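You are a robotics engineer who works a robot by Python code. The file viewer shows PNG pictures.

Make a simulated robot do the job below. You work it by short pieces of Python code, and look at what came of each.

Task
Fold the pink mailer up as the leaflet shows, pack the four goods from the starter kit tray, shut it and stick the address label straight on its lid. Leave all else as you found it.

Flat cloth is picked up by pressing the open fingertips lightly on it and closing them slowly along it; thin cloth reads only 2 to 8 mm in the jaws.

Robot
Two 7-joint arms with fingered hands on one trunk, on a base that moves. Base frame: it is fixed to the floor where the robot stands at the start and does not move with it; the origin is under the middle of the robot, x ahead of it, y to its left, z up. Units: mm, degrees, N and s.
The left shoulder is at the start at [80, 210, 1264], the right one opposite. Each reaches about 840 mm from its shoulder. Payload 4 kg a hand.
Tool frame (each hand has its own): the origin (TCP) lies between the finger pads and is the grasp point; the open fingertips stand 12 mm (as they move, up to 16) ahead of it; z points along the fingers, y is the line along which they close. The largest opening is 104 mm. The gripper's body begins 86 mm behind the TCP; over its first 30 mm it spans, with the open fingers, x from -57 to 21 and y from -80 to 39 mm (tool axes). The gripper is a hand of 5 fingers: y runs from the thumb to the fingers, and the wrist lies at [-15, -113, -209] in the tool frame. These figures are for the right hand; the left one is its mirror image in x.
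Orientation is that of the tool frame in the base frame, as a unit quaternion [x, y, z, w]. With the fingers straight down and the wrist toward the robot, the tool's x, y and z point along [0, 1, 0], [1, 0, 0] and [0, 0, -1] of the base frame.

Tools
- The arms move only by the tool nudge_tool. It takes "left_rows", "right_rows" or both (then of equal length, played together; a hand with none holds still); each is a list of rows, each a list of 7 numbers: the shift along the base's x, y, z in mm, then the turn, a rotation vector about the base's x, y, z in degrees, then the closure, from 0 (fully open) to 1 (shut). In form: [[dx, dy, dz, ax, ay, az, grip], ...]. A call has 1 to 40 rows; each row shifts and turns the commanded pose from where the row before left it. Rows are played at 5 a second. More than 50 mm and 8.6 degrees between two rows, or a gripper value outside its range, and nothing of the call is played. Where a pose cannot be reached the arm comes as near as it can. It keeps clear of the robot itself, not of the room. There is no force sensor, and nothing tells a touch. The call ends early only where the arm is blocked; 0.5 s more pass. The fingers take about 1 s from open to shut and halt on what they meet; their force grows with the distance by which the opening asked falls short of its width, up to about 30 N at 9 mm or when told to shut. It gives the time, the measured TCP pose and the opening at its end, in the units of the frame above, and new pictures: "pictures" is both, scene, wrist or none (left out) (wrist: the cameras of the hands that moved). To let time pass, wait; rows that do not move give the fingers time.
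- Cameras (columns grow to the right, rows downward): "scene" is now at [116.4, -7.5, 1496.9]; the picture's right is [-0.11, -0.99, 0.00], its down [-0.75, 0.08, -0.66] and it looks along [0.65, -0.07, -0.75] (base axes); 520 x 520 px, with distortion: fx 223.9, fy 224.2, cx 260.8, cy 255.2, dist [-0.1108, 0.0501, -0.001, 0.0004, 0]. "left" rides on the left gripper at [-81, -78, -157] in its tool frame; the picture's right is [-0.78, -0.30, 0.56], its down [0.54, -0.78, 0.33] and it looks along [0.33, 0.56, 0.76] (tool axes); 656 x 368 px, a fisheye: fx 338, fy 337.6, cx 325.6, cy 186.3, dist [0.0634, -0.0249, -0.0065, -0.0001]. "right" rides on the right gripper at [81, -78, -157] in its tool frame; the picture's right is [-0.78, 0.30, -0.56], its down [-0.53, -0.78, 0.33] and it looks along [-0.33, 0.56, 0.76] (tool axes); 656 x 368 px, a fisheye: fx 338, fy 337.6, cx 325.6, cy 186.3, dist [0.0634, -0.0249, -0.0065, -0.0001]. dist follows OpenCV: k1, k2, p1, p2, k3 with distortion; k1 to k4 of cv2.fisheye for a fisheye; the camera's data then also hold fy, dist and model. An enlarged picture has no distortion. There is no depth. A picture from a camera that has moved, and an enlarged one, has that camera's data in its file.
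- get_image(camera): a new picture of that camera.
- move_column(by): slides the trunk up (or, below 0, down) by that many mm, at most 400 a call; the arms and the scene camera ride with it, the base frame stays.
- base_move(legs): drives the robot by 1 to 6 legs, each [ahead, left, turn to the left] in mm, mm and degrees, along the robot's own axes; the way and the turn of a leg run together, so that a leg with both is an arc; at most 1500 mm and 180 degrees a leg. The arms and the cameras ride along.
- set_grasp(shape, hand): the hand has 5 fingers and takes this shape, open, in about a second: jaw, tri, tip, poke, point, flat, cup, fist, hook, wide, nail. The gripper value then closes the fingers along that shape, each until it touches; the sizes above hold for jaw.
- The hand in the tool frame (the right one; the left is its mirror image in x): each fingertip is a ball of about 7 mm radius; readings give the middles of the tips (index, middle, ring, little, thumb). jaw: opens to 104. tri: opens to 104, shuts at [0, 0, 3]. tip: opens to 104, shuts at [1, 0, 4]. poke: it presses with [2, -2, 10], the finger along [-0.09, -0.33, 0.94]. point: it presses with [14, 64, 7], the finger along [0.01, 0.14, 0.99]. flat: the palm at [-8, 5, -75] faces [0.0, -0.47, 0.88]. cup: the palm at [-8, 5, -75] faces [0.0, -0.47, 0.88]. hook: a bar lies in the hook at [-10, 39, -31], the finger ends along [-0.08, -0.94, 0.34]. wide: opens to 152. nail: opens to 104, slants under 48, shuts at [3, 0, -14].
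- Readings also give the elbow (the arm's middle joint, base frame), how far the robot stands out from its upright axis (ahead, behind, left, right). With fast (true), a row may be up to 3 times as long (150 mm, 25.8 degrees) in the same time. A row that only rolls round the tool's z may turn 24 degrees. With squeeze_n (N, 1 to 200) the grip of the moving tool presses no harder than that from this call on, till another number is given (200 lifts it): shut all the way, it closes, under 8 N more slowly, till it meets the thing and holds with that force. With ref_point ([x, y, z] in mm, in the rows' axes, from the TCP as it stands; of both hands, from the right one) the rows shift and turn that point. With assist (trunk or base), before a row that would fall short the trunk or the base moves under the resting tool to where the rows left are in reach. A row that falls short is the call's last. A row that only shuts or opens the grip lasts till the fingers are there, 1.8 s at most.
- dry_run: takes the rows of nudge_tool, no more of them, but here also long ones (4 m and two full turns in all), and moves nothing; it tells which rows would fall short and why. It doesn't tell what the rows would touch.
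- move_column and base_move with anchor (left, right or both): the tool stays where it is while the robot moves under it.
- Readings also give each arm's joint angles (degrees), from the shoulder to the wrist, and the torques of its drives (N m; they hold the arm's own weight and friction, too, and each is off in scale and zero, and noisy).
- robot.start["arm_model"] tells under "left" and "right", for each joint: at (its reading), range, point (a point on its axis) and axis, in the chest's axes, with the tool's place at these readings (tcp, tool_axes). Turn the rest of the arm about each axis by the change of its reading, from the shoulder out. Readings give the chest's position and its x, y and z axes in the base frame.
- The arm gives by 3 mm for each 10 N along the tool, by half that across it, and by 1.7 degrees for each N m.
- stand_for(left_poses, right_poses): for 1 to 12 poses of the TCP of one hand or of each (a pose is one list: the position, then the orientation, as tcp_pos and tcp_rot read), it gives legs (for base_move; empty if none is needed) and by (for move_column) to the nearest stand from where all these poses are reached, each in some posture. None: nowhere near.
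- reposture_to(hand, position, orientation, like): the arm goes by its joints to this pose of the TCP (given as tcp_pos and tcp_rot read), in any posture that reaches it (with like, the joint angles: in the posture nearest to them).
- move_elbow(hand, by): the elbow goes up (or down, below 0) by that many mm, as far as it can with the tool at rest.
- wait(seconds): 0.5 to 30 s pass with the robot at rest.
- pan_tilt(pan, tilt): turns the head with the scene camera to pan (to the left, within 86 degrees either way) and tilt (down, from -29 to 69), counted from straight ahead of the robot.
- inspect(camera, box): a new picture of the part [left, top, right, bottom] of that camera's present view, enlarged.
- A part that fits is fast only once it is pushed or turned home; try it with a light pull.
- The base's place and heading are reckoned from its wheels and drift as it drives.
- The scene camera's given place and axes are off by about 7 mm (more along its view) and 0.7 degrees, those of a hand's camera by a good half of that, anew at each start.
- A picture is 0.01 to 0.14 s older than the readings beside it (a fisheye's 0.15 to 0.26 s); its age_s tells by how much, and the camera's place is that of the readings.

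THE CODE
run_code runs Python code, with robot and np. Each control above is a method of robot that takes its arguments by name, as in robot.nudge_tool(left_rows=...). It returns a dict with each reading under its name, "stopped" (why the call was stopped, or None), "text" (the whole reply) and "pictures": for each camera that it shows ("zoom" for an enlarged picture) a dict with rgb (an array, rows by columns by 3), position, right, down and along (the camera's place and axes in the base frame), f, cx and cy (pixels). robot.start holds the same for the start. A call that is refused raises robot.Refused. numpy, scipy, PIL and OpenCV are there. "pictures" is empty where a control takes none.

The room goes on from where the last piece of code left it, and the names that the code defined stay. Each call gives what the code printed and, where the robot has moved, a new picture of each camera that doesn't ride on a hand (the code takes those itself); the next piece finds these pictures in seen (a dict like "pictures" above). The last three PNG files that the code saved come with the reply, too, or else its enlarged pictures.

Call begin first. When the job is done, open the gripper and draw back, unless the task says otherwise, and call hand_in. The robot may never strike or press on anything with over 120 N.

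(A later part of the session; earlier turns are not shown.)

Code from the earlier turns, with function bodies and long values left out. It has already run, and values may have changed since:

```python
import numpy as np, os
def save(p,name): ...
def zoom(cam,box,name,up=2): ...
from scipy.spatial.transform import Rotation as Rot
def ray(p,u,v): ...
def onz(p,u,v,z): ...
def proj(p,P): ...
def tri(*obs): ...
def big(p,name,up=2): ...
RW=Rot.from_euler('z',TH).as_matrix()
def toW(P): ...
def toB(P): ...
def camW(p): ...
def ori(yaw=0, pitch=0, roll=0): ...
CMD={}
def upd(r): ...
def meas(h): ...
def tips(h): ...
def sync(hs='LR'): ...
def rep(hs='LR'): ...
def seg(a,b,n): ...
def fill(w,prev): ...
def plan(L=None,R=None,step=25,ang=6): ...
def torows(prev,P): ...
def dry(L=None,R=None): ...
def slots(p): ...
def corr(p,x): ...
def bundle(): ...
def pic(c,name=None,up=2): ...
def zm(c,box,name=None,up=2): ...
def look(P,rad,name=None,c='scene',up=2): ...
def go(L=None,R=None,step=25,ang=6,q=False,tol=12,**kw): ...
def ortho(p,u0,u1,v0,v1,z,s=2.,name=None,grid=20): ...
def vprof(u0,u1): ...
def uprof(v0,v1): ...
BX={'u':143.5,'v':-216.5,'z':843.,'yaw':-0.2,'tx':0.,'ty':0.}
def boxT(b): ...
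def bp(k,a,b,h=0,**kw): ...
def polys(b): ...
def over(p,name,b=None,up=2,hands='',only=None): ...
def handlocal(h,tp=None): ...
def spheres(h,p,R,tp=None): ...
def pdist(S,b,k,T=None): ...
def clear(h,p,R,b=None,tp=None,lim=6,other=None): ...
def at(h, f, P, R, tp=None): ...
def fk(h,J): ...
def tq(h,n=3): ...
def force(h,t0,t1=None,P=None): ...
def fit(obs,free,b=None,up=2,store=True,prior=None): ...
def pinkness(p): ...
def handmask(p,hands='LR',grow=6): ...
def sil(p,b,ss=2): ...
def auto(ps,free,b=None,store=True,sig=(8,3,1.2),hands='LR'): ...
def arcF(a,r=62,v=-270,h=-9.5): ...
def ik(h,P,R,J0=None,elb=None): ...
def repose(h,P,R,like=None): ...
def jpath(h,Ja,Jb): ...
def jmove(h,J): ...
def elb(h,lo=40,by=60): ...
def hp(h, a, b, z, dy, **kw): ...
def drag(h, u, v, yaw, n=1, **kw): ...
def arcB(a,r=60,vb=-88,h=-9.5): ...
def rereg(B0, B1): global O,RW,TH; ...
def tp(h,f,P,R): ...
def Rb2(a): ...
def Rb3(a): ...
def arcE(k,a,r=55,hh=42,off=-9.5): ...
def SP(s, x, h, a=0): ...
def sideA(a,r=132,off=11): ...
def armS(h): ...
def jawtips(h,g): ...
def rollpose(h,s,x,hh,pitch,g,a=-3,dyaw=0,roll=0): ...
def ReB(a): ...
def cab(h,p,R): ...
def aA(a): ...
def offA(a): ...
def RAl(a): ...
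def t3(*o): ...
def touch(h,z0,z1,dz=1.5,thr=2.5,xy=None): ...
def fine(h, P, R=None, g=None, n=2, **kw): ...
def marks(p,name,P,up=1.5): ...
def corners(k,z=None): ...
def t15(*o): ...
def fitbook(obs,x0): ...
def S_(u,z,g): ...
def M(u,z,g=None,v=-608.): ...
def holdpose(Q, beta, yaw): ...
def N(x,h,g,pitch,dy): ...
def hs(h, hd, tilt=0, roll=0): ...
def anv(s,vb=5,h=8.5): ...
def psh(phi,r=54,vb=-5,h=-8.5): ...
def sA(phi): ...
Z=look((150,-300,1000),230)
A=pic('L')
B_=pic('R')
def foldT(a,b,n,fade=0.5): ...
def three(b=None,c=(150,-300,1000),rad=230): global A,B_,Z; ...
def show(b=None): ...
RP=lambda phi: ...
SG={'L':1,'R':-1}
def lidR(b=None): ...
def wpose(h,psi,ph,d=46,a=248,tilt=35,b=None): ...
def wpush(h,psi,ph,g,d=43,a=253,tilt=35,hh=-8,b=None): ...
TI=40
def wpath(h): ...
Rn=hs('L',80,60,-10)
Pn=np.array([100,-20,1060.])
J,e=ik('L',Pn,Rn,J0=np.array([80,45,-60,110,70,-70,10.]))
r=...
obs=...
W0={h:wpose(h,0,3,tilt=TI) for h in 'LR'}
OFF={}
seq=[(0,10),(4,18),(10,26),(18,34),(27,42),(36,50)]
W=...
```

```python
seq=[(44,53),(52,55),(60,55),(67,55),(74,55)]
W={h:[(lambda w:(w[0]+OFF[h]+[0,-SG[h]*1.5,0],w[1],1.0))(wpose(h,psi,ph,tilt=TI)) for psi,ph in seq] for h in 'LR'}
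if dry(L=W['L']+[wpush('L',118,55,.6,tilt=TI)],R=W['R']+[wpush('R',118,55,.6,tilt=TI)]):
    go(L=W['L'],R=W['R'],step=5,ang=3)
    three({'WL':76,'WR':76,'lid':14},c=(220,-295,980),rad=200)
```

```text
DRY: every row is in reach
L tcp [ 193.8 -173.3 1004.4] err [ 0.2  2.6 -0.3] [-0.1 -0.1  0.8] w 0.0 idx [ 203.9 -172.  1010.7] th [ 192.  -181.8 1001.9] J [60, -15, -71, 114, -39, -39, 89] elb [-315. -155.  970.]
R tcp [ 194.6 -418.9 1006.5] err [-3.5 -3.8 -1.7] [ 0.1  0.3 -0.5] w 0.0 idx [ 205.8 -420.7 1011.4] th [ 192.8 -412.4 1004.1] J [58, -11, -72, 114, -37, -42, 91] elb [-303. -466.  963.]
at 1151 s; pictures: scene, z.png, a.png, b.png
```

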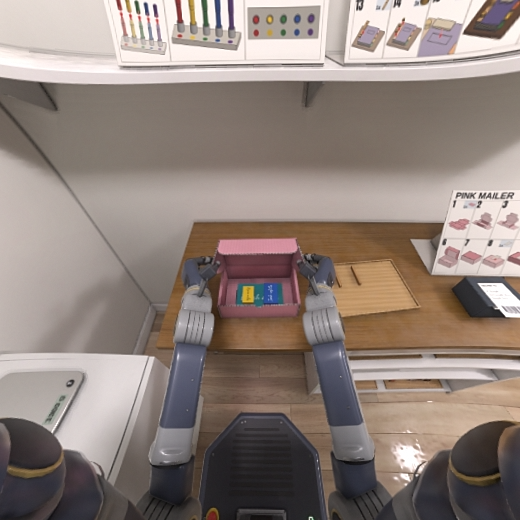

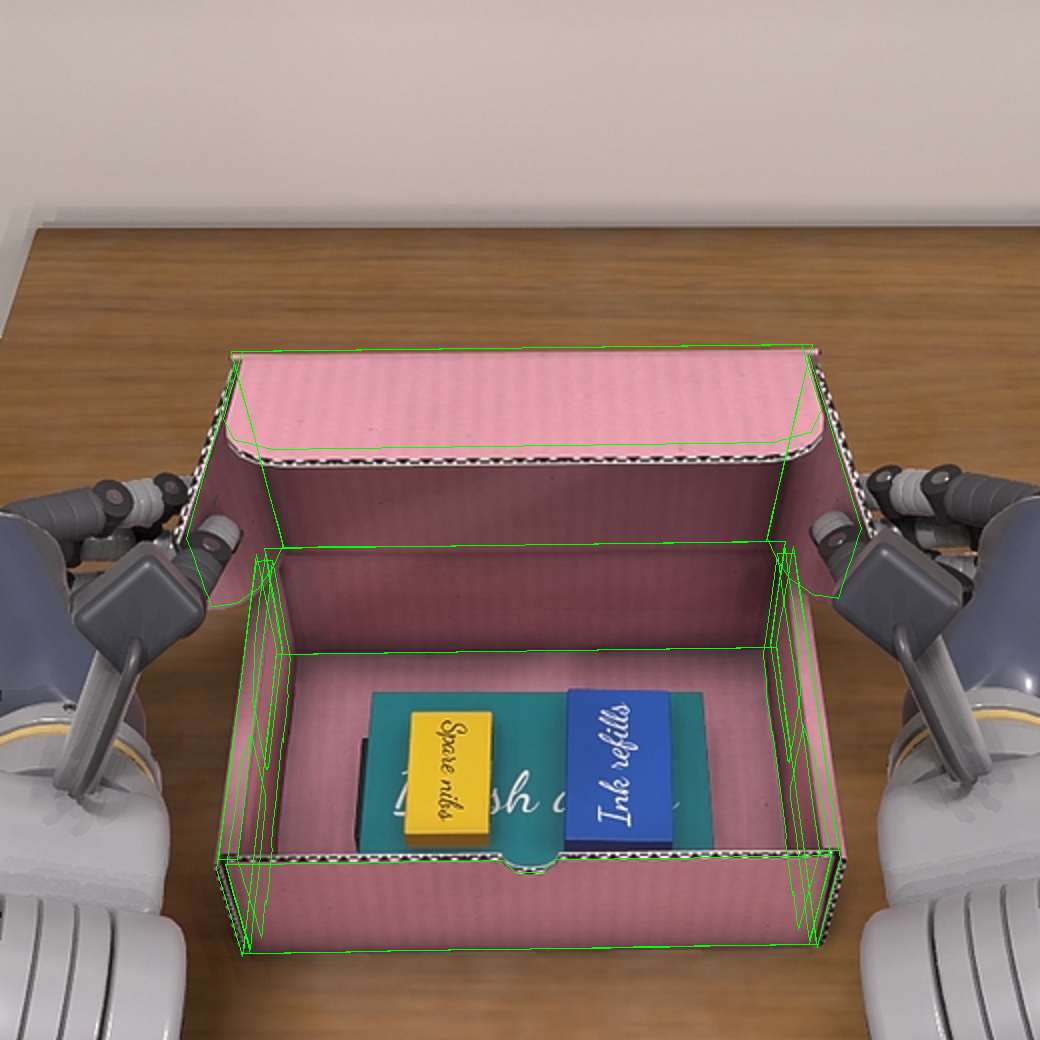

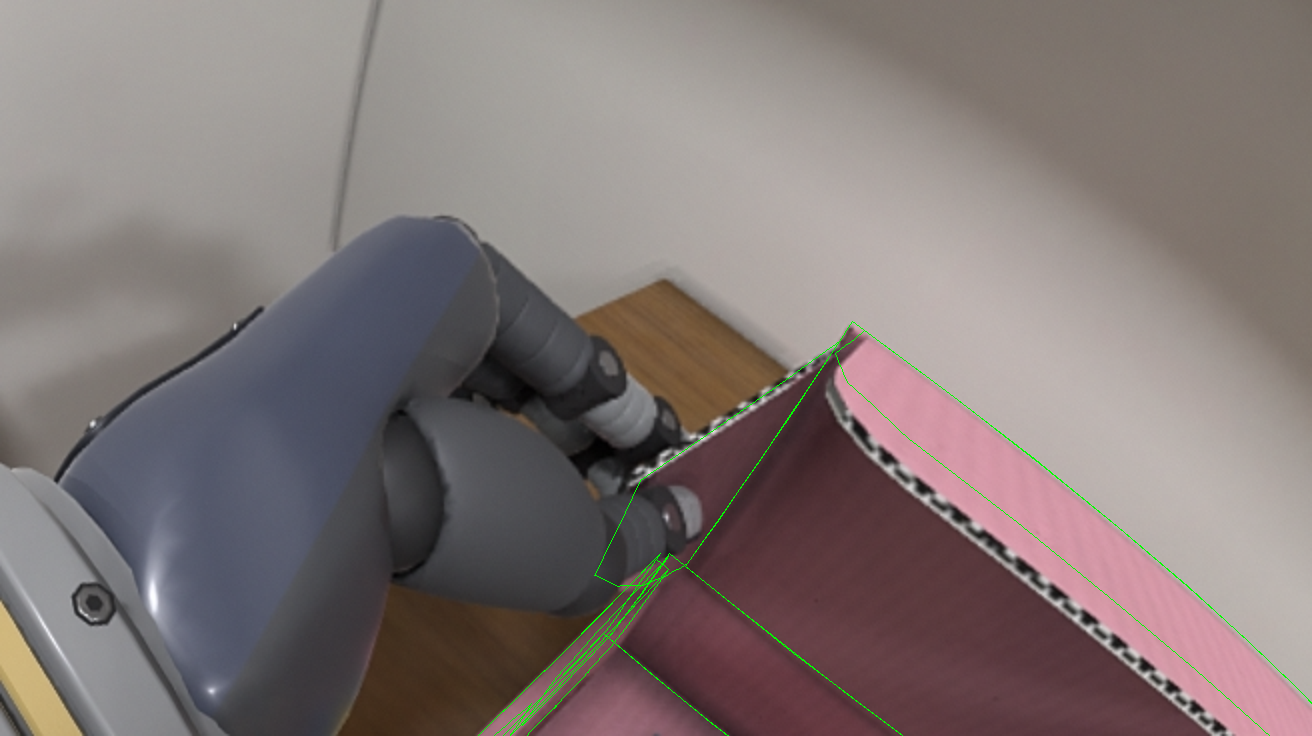

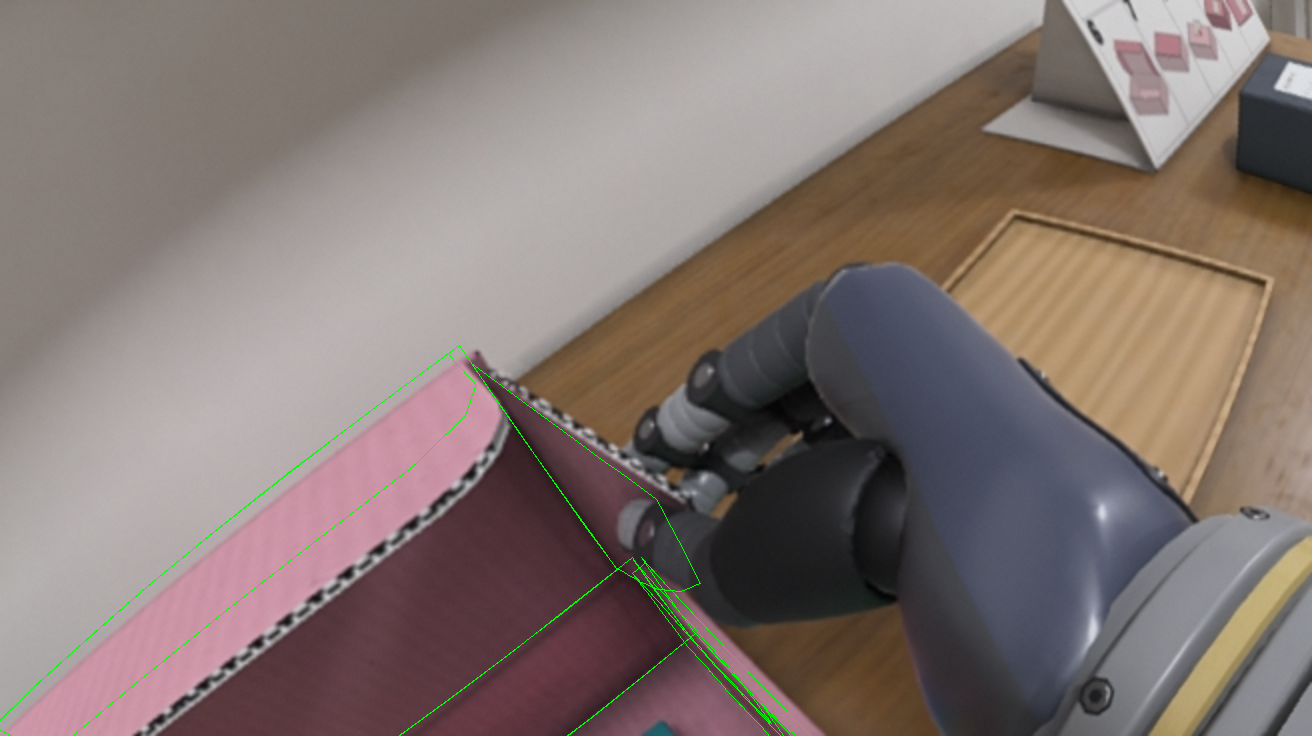

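```python
BX.update(lid=15.5,WL=72,WR=70,yaw=0.6,v=-296)
T=boxT(BX)
for h in 'LR': print(h,((tips(h)[0]-T['W'+h][:3,3])@T['W'+h][:3,:3]).round(1))
OFF={'L':np.array([0,-1,0.]),'R':np.array([2.5,2,2.5])}
def wp(h,psi,g,ph=55,d=43): 
    P,R=wpush(h,psi,ph,g,d=d,tilt=TI); return (P+OFF[h],R,g)
seq=[(73,0.92),(74,0.84),(75,0.76),(76,0.68),(77,0.6),(83,0.6),(89,0.6),(95,0.6)]
print([ (wp(h,73,.92)[0]-CMD[h][0]).round(1) for h in 'LR'])
go(L=[wp('L',*s) for s in seq],R=[wp('R',*s) for s in seq],step=8,squeeze_n=200)
three({'WL':95,'WR':95},c=(220,-295,980),rad=200)
```

```text
L [250.1 149.4  -3. ]
R [ 254.9 -148.2   -4.1]
[array([-2.1,  0.3,  0.7]), array([-1.5, -0.1, -0.2])]
L tcp [ 176.7 -206.  1002.7] err [-1.2 -0.7  0.2] [-0.  -0.   0.3] w 42.1 idx [ 198.8 -186.4 1008.8] th [ 162.5 -230.9  997. ] J [58, -21, -73, 114, -46, -40, 91] elb [-327. -173.  976.]
R tcp [ 178.9 -387.  1002.7] err [-3.4 -1.2 -2.3] [-0.  -0.1 -0. ] w 41.7 idx [ 200.9 -406.1 1009.2] th [ 164.8 -362.1  998. ] J [56, -16, -75, 114, -45, -43, 95] elb [-320. -451.  966.]
at 1154 s; pictures: scene, z.png, a.png, b.png
```

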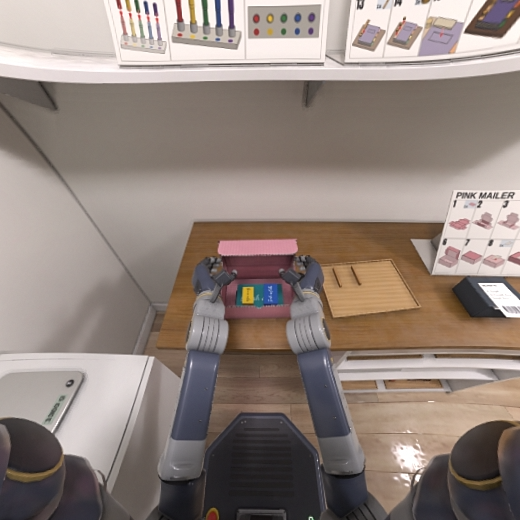

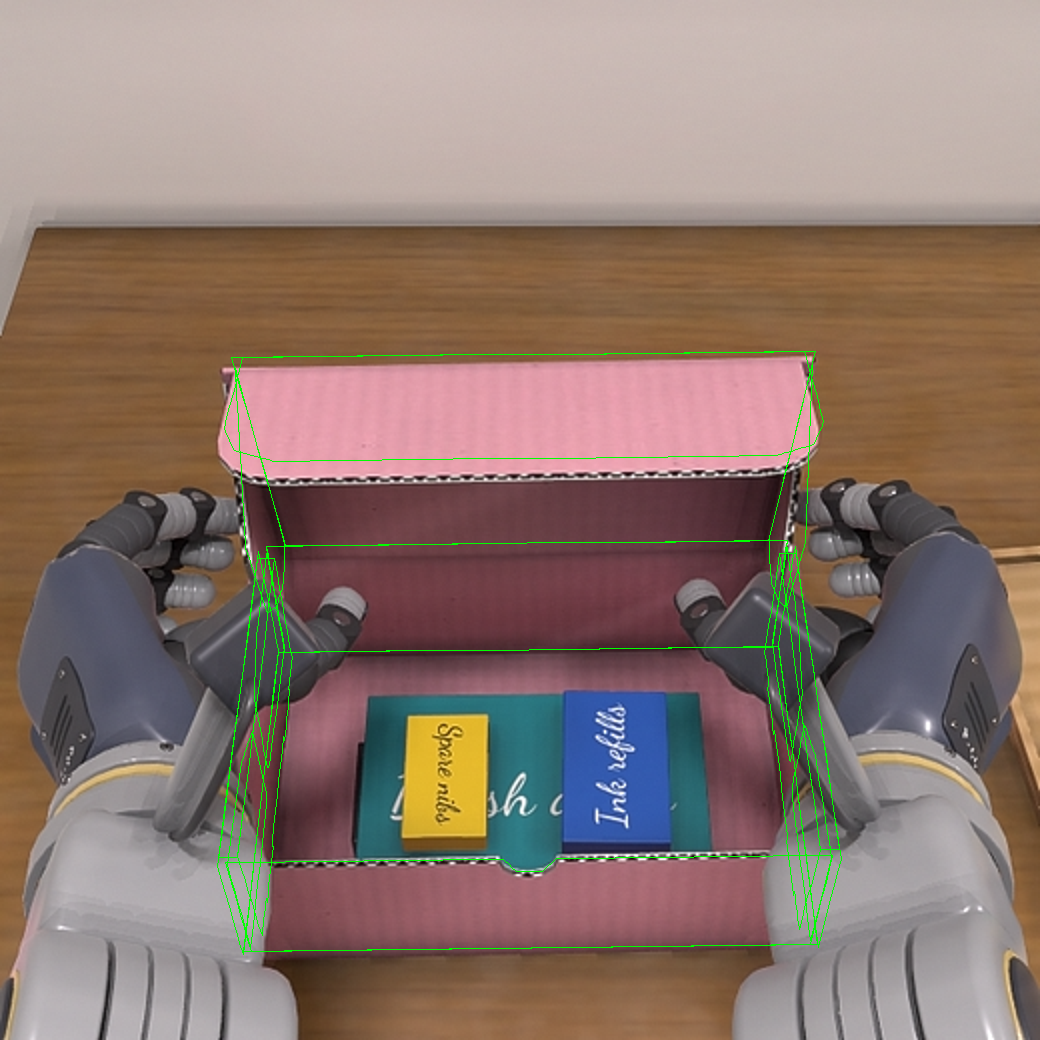

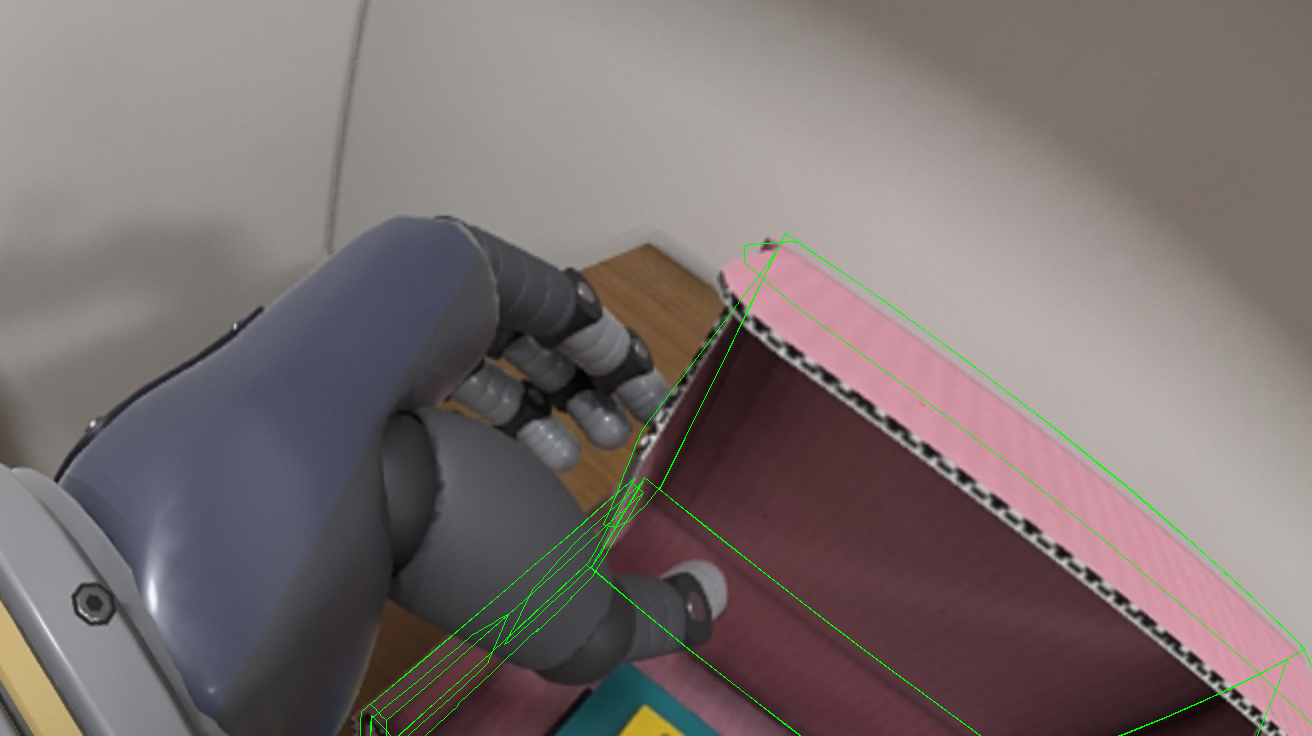

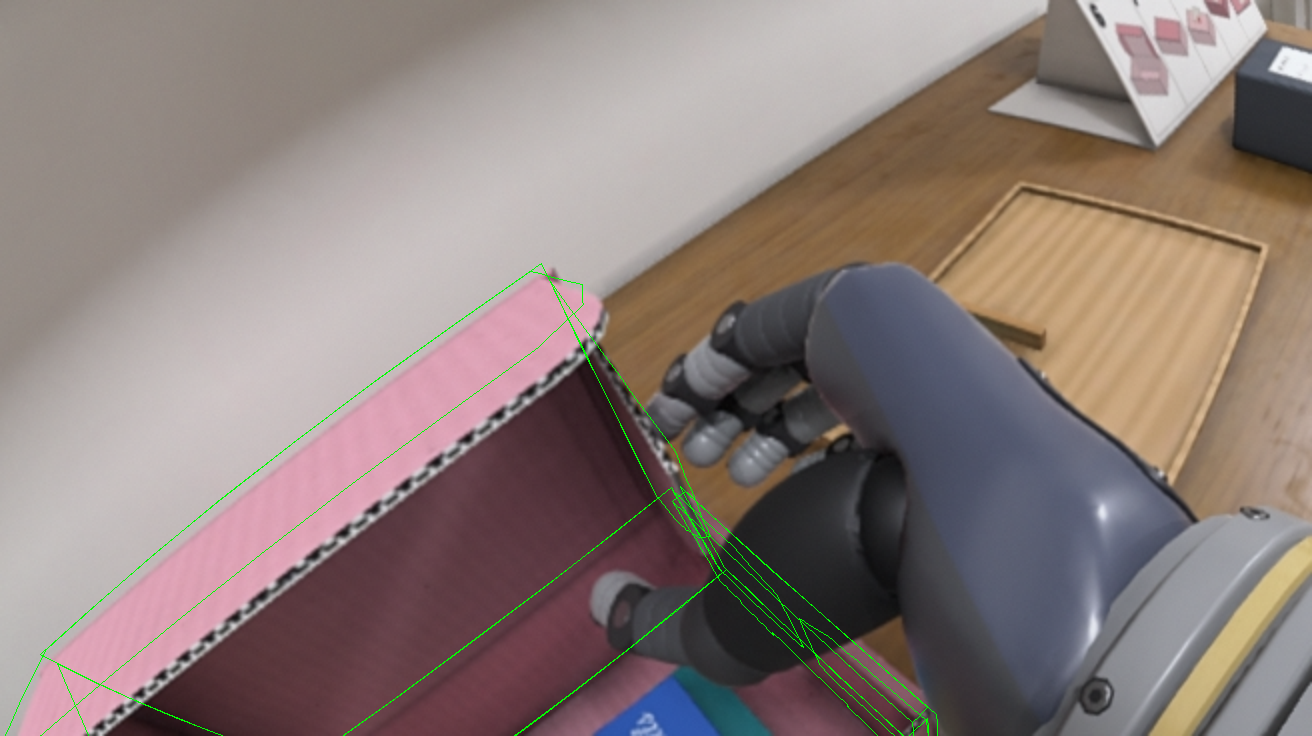

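```python
BX.update(lid=17)
seq=[(101,0.6),(107,0.6),(113,0.6)]
go(L=[wp('L',*s) for s in seq],R=[wp('R',*s) for s in seq],step=8)
Z1=look((220,-295,980),200); over(Z1,'z1.png',b={**BX,'WL':115,'WR':115})
seq=[(100,0.55),(88,0.5),(76,0.45),(66,0.45)]
go(L=[wp('L',*s) for s in seq],R=[wp('R',*s) for s in seq],step=8)
Z=look((220,-295,980),200); A=pic('L'); B_=pic('R'); over(Z,'z.png',b={**BX,'WL':84,'WR':84}); over(B_,'b.png',b={**BX,'WL':84,'WR':84})
```

```text
L tcp [ 176.2 -220.3  999.2] err [-0.4 -1.2 -1.3] [0.1 0.1 0.4] w 43.0 idx [ 197.2 -200.1 1007. ] th [ 162.2 -245.1  993.1] J [58, -24, -73, 112, -52, -36, 95] elb [-339. -191.  984.]
R tcp [ 179.2 -371.9 1001.6] err [-1.5  0.1 -1.4] [ 0.2 -0.  -0. ] w 43.0 idx [ 200.5 -392.2 1008.4] th [ 165.2 -347.1  996.6] J [57, -18, -77, 112, -51, -41, 99] elb [-322. -440.  971.]
L tcp [ 178.7 -193.2  999.7] err [ 0.3 -2.  -1.3] [-0.   0.2  0.2] w 56.3 idx [ 202.7 -167.4 1007.7] th [ 161.6 -225.6  993. ] J [55, -20, -67, 115, -44, -36, 90] elb [-334. -168.  975.]
R tcp [ 182.  -400.  1003.2] err [-1.1 -0.1 -0.3] [0.2 0.2 0.1] w 57.1 idx [ 207.7 -425.8 1011.6] th [ 164.5 -369.6  996.9] J [52, -16, -68, 114, -42, -40, 93] elb [-324. -452.  967.]
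at 1158 s; pictures: scene, z1.png, z.png, b.png
```

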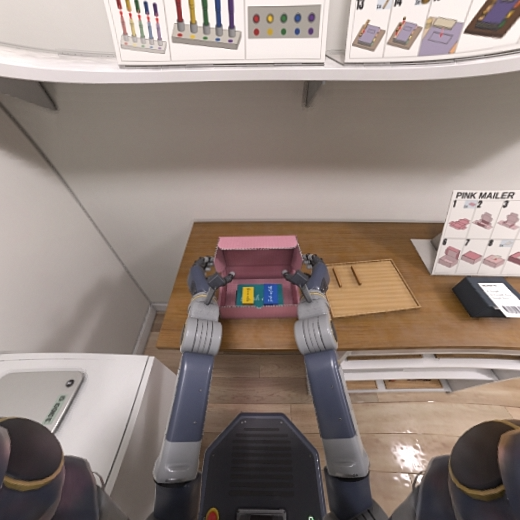

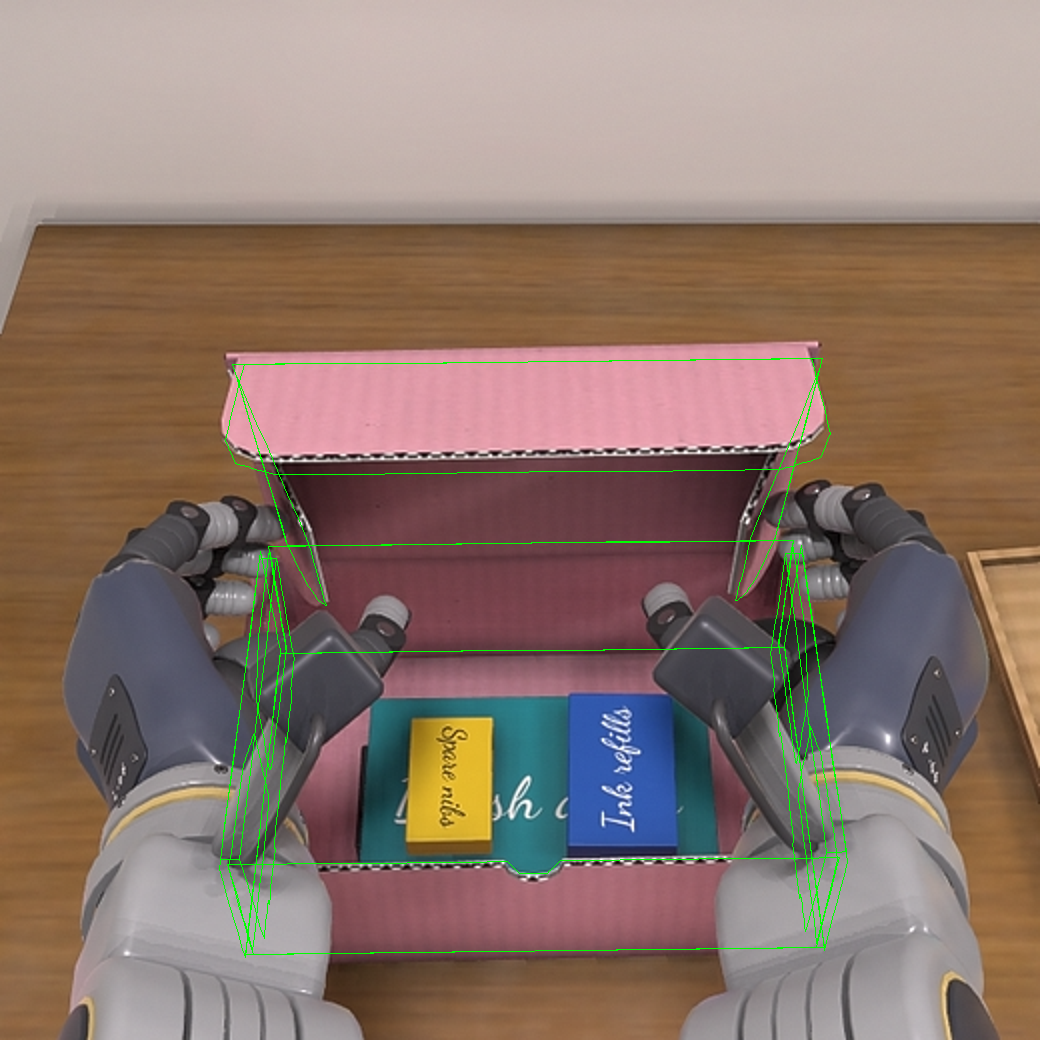

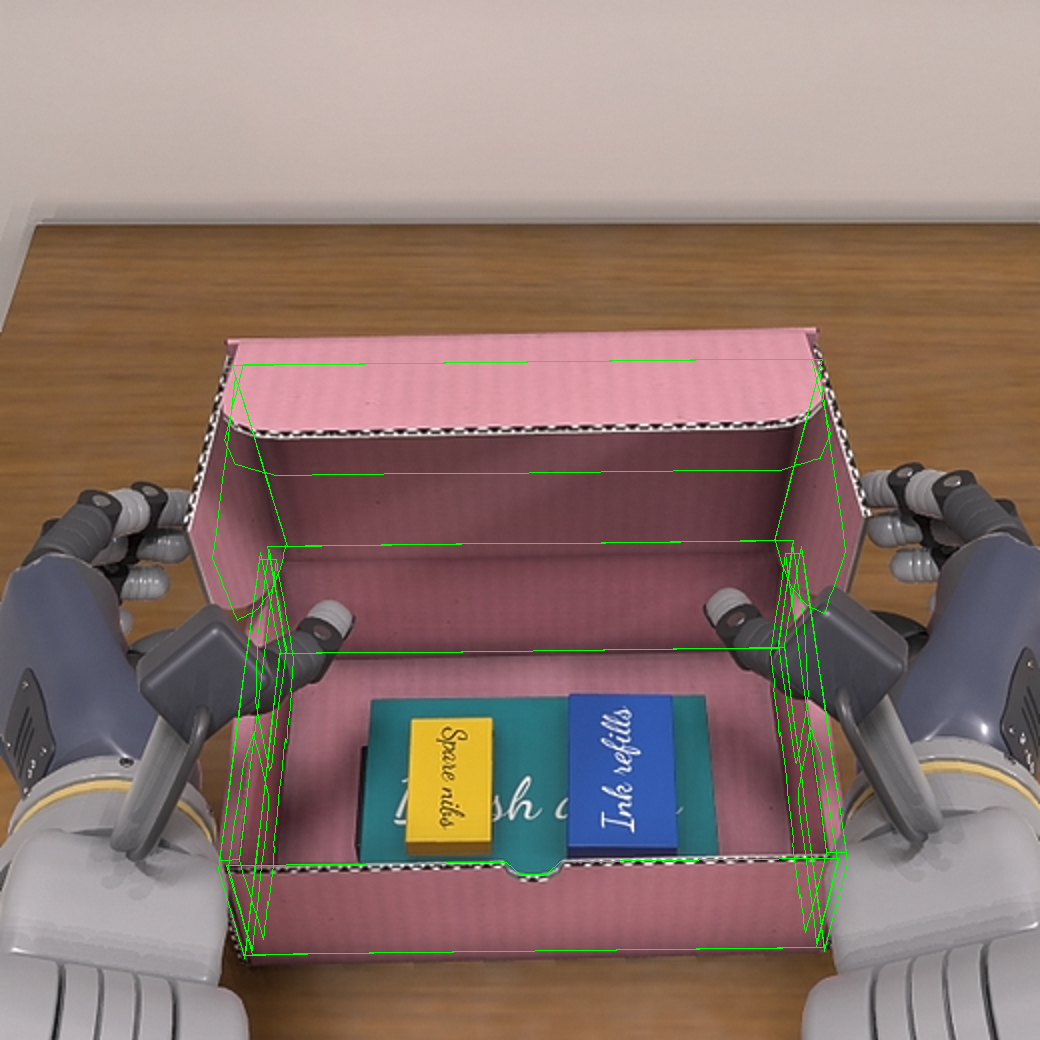

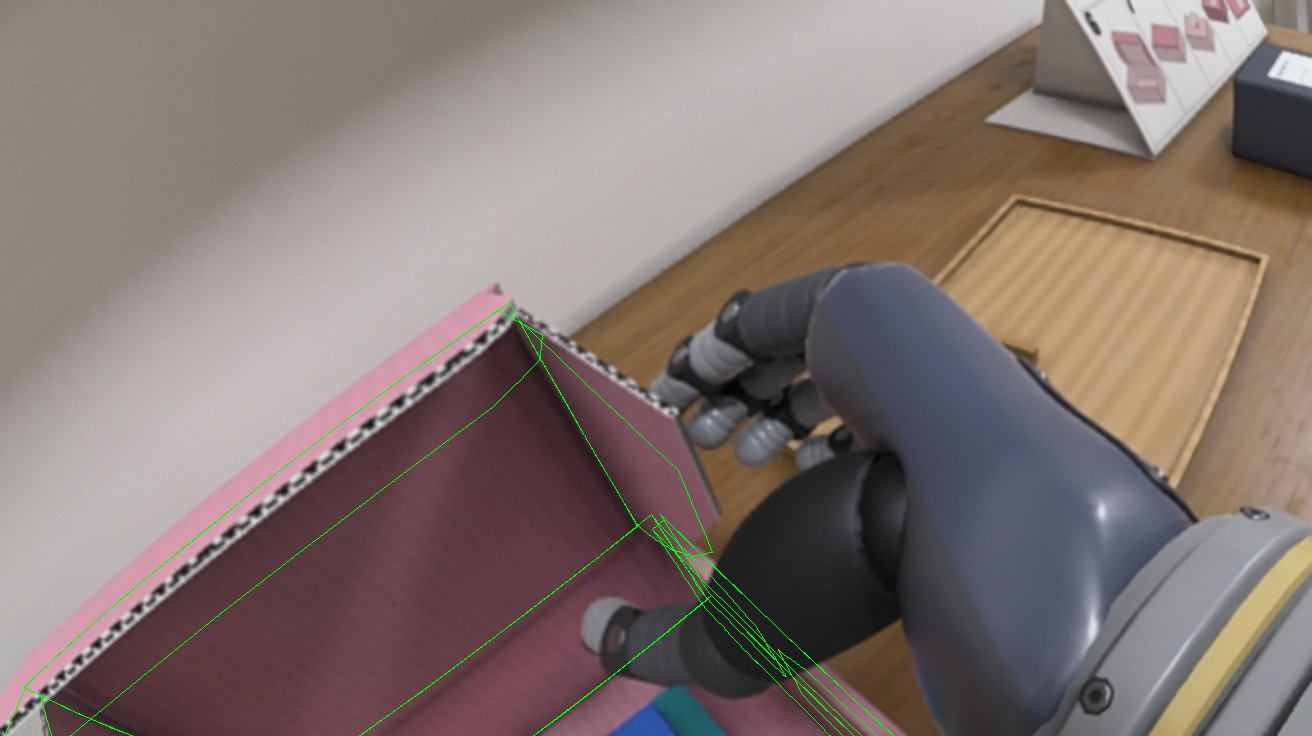

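```python
go(L=(CMD['L'][0]+[0,10,0],None),R=(CMD['R'][0]+[0,-10,0],None),q=True)
Z=look((220,-295,980),200); A=pic('L'); B_=pic('R'); show({'WL':74,'WR':74,'lid':10})
```

```text
at 1160 s; pictures: scene, z.png, a.png, b.png
```

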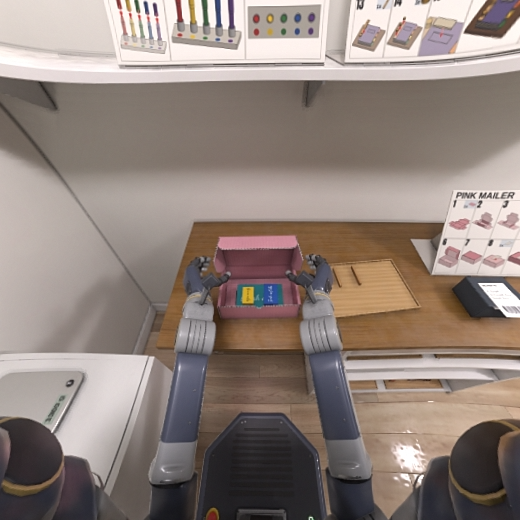

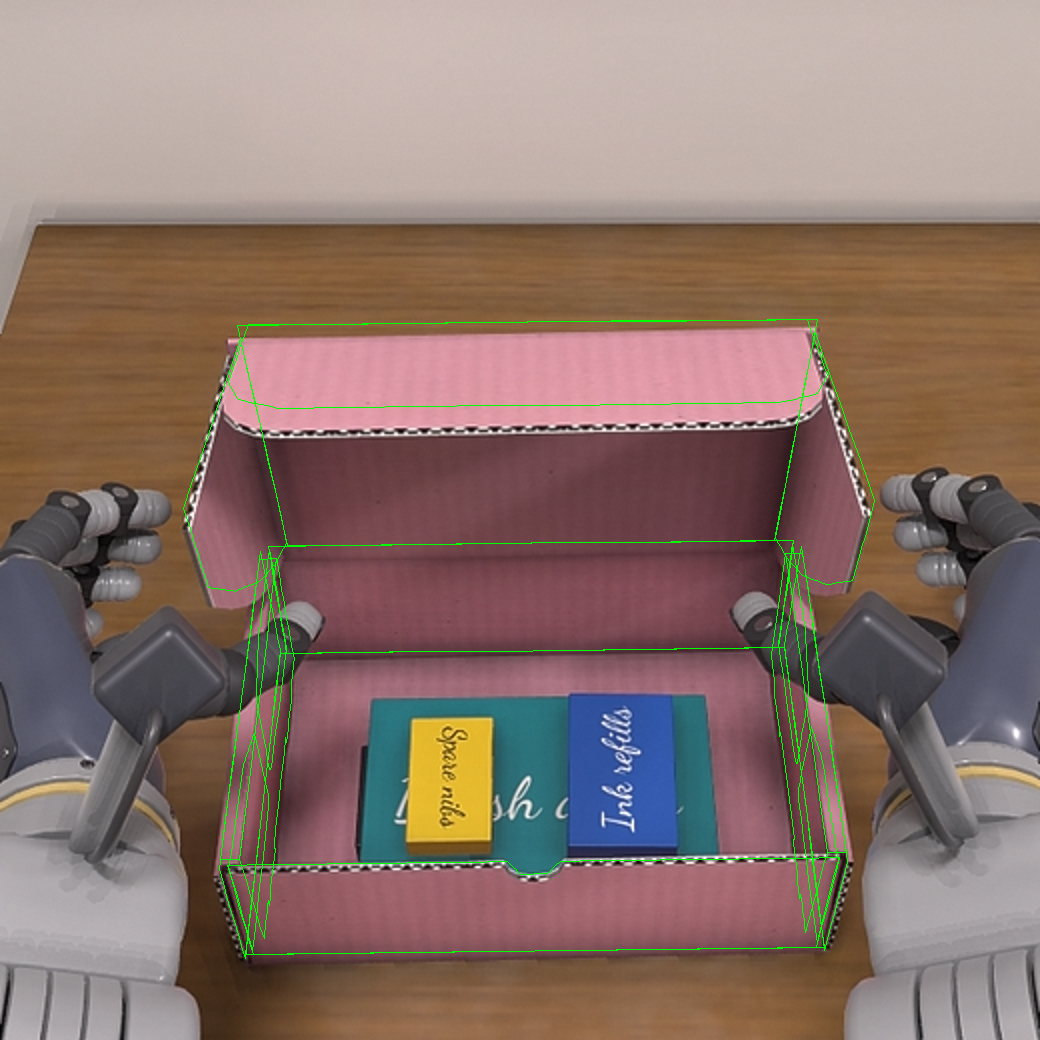

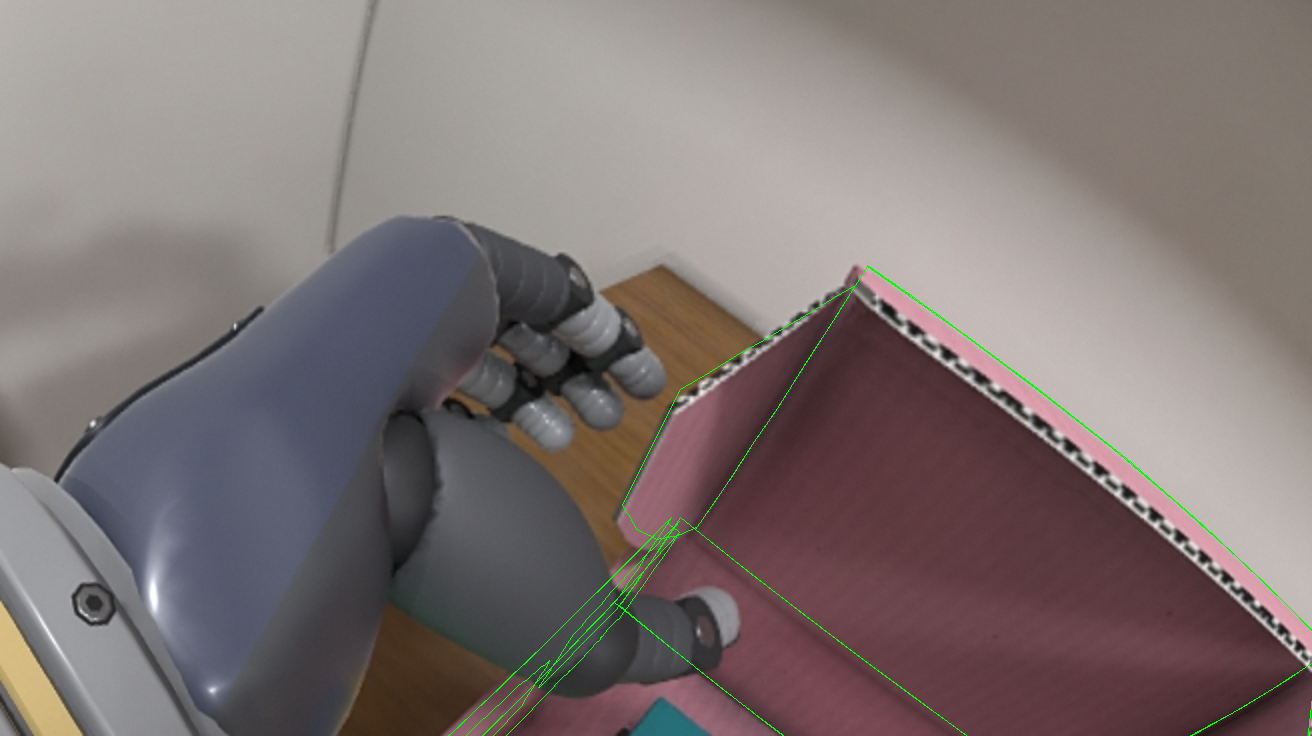

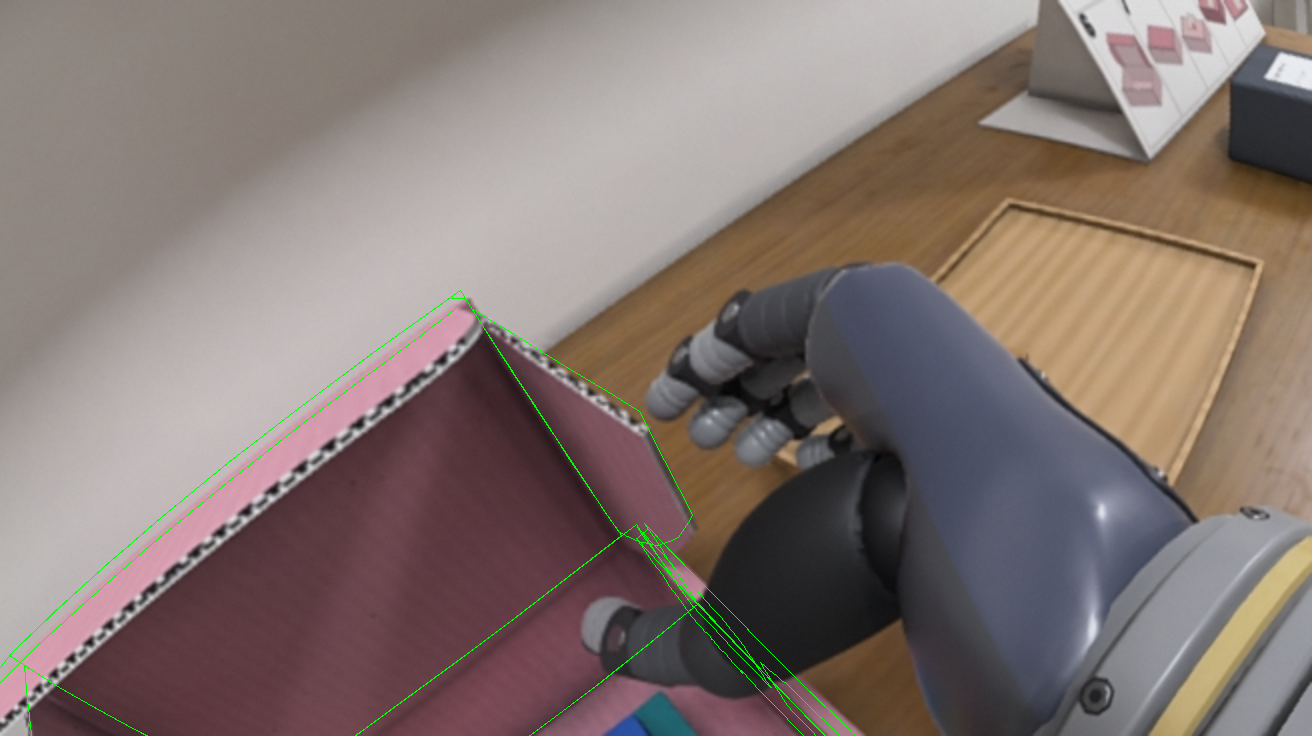

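```python
obs=[(Z,'WL',267,170.5,187,526),(Z,'WR',267,-170.5,868,518),(Z,'WL',213,170.5,212,604),(Z,'WR',213,-170.5,849,594),(Z,'lid',295.5,106.5,228,343),(Z,'lid',295.5,-106.5,817,331),(Z,'F',-139,0,534,878),(Z,'F',-75.5,115,250,962),(Z,'F',-75.5,-115,826,951),(Z,'T',363.5,83,268,436),(Z,'T',363.5,-83,778,426),(Z,'B',75.5,100,305,660),(Z,'B',148.5,100,290,557),
(A,'WL',267,170.5,675,408),(A,'WL',213,170.5,617,520),(A,'lid',295.5,106.5,856,269),
(B_,'WR',267,-170.5,646,432),(B_,'WR',213,-170.5,696,528),(B_,'lid',295.5,-106.5,470,302)]
b=fit(obs,['u','v','yaw','lid','T','B','WL','WR'],b={**BX,'WL':74,'WR':74,'lid':10})
for psi in (115,125,130):
  for ph in (55,50,45):
    W={h:wpush(h,psi,ph,0.6,tilt=TI) for h in 'LR'}
    print(psi,ph,clear('R',*W['R'],b={'WR':psi,'WL':psi},tp=jawtips('R',.6),lim=8,other=spheres('L',*W['L'],jawtips('L',.6))))
```

```text
{'u': 180.2, 'v': -294.9, 'yaw': 1.0, 'lid': 9.3, 'T': 66.6, 'B': 87.9, 'WL': 76.8, 'WR': 74.9} res 5.1
115 55 WR:idx8:0
115 50 WR:idx8:0
115 45 WR:idx8:0
125 55 WR:idx8:0
125 50 WR:idx8:0
125 45 WR:idx8:0
130 55 WR:idx8:-0 other:cam-cam:22
130 50 WR:idx8:-0
130 45 WR:idx8:-0
at 1160 s; pictures: none, as the robot has not moved
```

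```python
OFF={'L':np.array([0,0,0.5]),'R':np.array([1.5,0,1.5])}
BX.update(lid=10)
seq=[(68,0.55,53,40),(78,0.6,52,40),(88,0.6,51,40),(98,0.6,50,40),(107,0.6,50,39),(115,0.6,50,39),(121,0.6,50,38)]
if dry(L=[wp('L',*s) for s in seq]+[wp('L',130,.6,50,38)],R=[wp('R',*s) for s in seq]+[wp('R',130,.6,50,38)]):
    go(L=[wp('L',*s) for s in seq],R=[wp('R',*s) for s in seq],step=8)
    Z=look((220,-295,980),200); A=pic('L'); B_=pic('R'); show({'WL':121,'WR':121})
```

```text
DRY: every row is in reach
L tcp [ 185.3 -216.5 1007.9] err [ 1.2  1.6 -1.6] [0.4 0.2 0.2] w 43.9 idx [ 208.  -197.8 1014. ] th [ 169.8 -240.2 1004.2] J [71, -9, -91, 115, -36, -53, 89] elb [-292. -129.  961.]
R tcp [ 186.1 -372.9 1009.9] err [-2.2 -1.4 -0.6] [-0.2  0.1 -0.3] w 43.2 idx [ 209.9 -391.  1014.3] th [ 169.4 -350.9 1005.6] J [47, 8, -79, 114, -32, -62, 104] elb [-244. -553.  958.]
at 1163 s; pictures: scene, z.png, a.png, b.png
```

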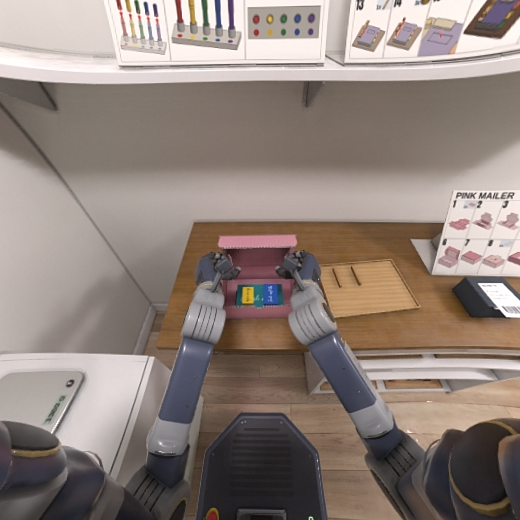

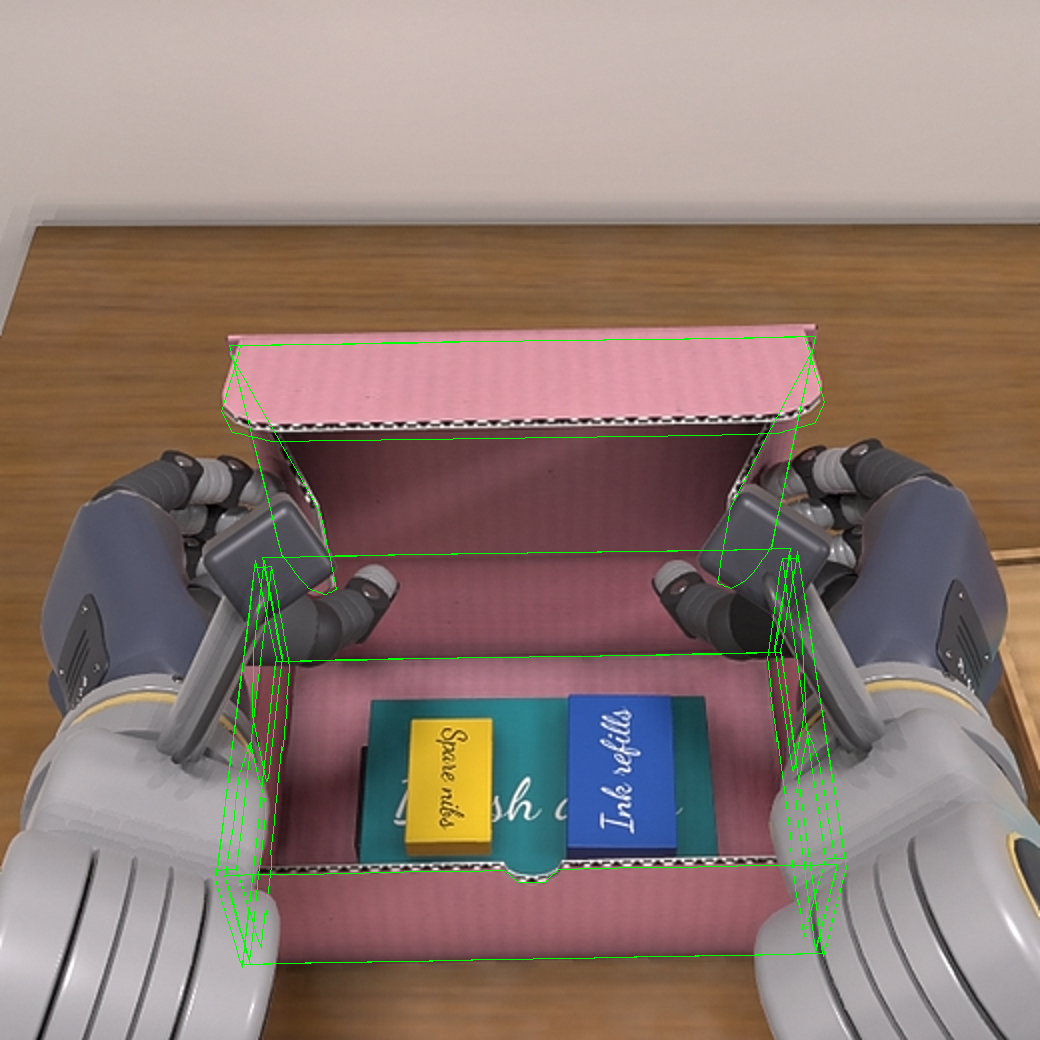

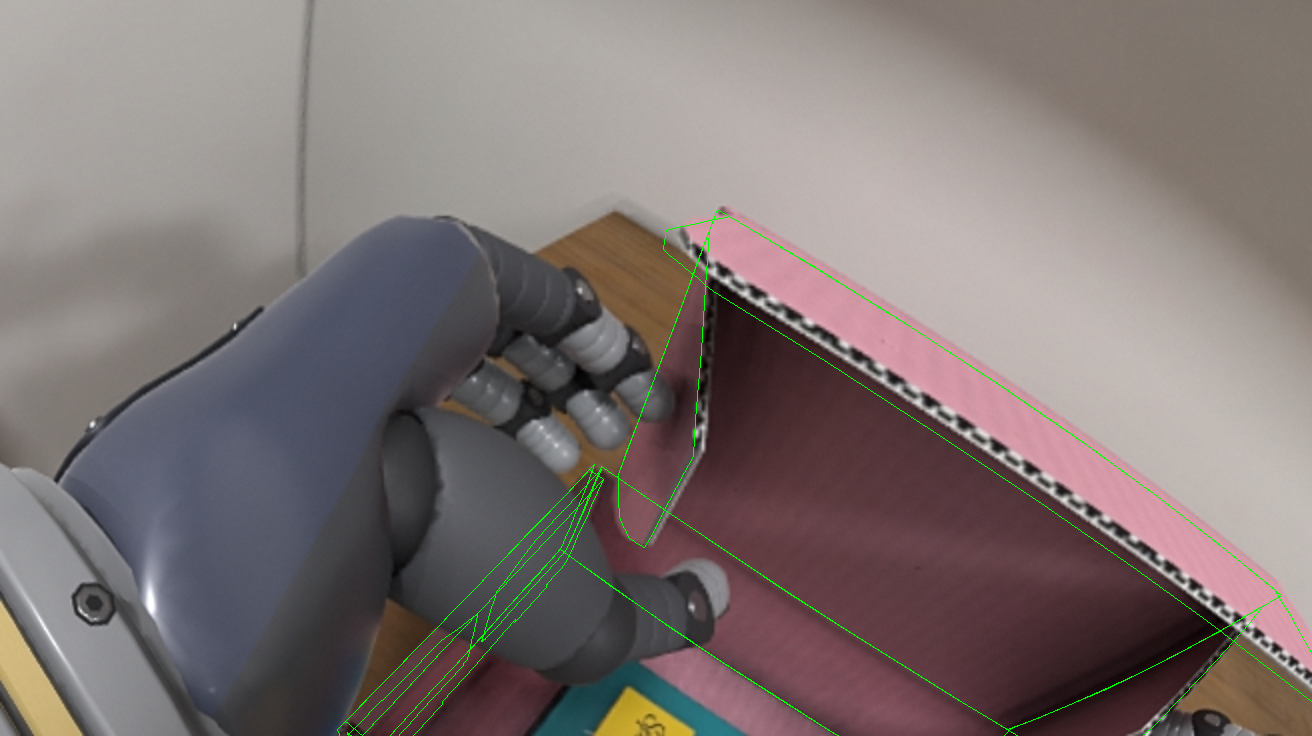

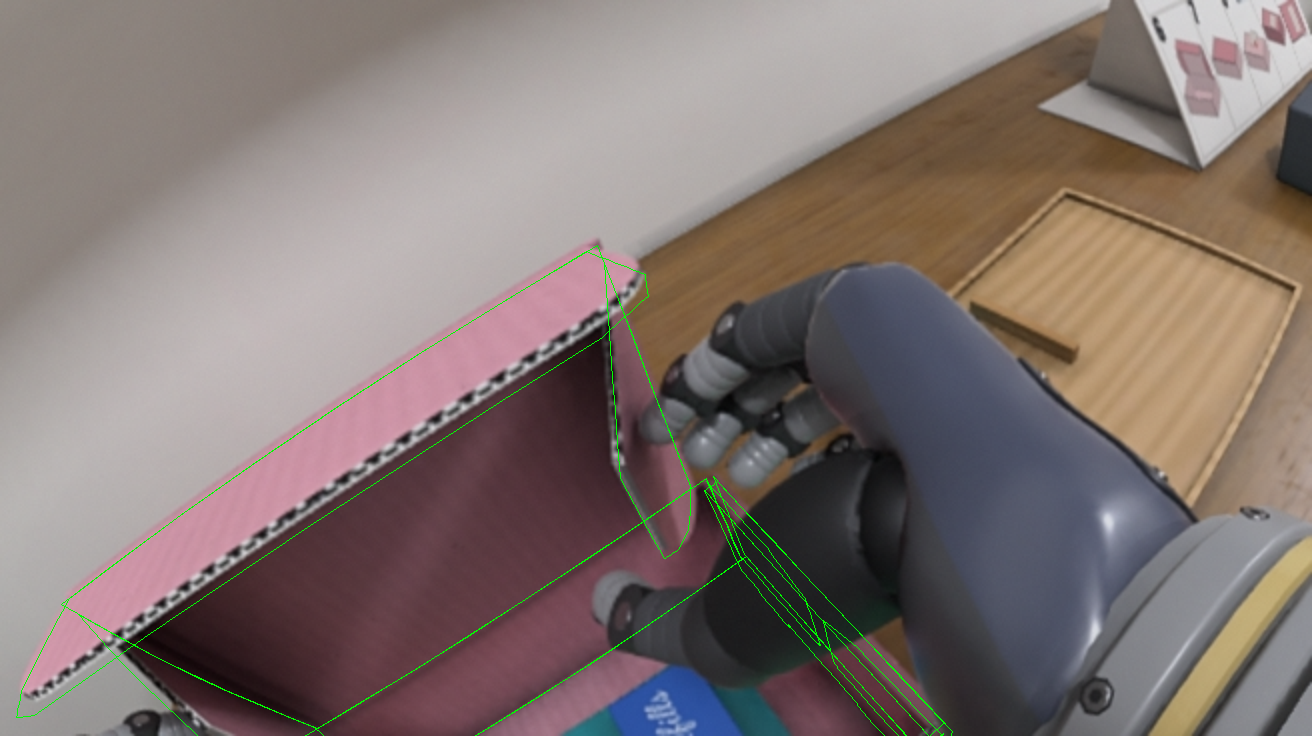

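```python
BX.update(lid=9)
seq=[(124,0.6,50,38),(127.5,0.6,50,38)]
go(L=[wp('L',*s) for s in seq],R=[wp('R',*s) for s in seq],step=8)
seq=[(115,0.55,50,39),(100,0.5,50,40),(88,0.45,50,41),(76,0.45,50,42),(64,0.45,50,44)]
go(L=[wp('L',*s) for s in seq],R=[wp('R',*s) for s in seq],step=8)
Z=look((220,-295,980),200); A=pic('L'); B_=pic('R'); show({'WL':88,'WR':88})
```

```text
L tcp [ 187.9 -221.3 1010.2] err [ 0.4  0.8 -0.8] [0.1 0.1 0.5] w 42.5 idx [ 210.6 -203.3 1015.1] th [ 172.5 -245.2 1006.9] J [78, -12, -98, 115, -36, -53, 86] elb [-289. -150.  963.]
R tcp [ 190.1 -367.4 1010.7] err [-1.4 -0.  -1.3] [-0.2 -0.   0.1] w 41.9 idx [ 213.1 -383.6 1015.7] th [ 173.2 -345.5 1006.7] J [42, 12, -77, 114, -30, -65, 106] elb [-227. -563.  962.]
L tcp [ 182.  -184.9 1009.6] err [ 1.2  0.  -0.6] [-0.1  0.1  0.2] w 57.1 idx [ 209.9 -161.5 1014.9] th [ 161.  -214.3 1004.9] J [60, -7, -75, 118, -27, -53, 83] elb [-295. -116.  956.]
R tcp [ 185.7 -404.4 1011.4] err [-0.4  0.3  0.2] [-0.2 -0.   0.2] w 56.6 idx [ 214.3 -426.6 1016.3] th [ 163.3 -376.8 1005.4] J [60, -2, -79, 117, -25, -54, 86] elb [-279. -507.  955.]
at 1167 s; pictures: scene, z.png, a.png, b.png
```

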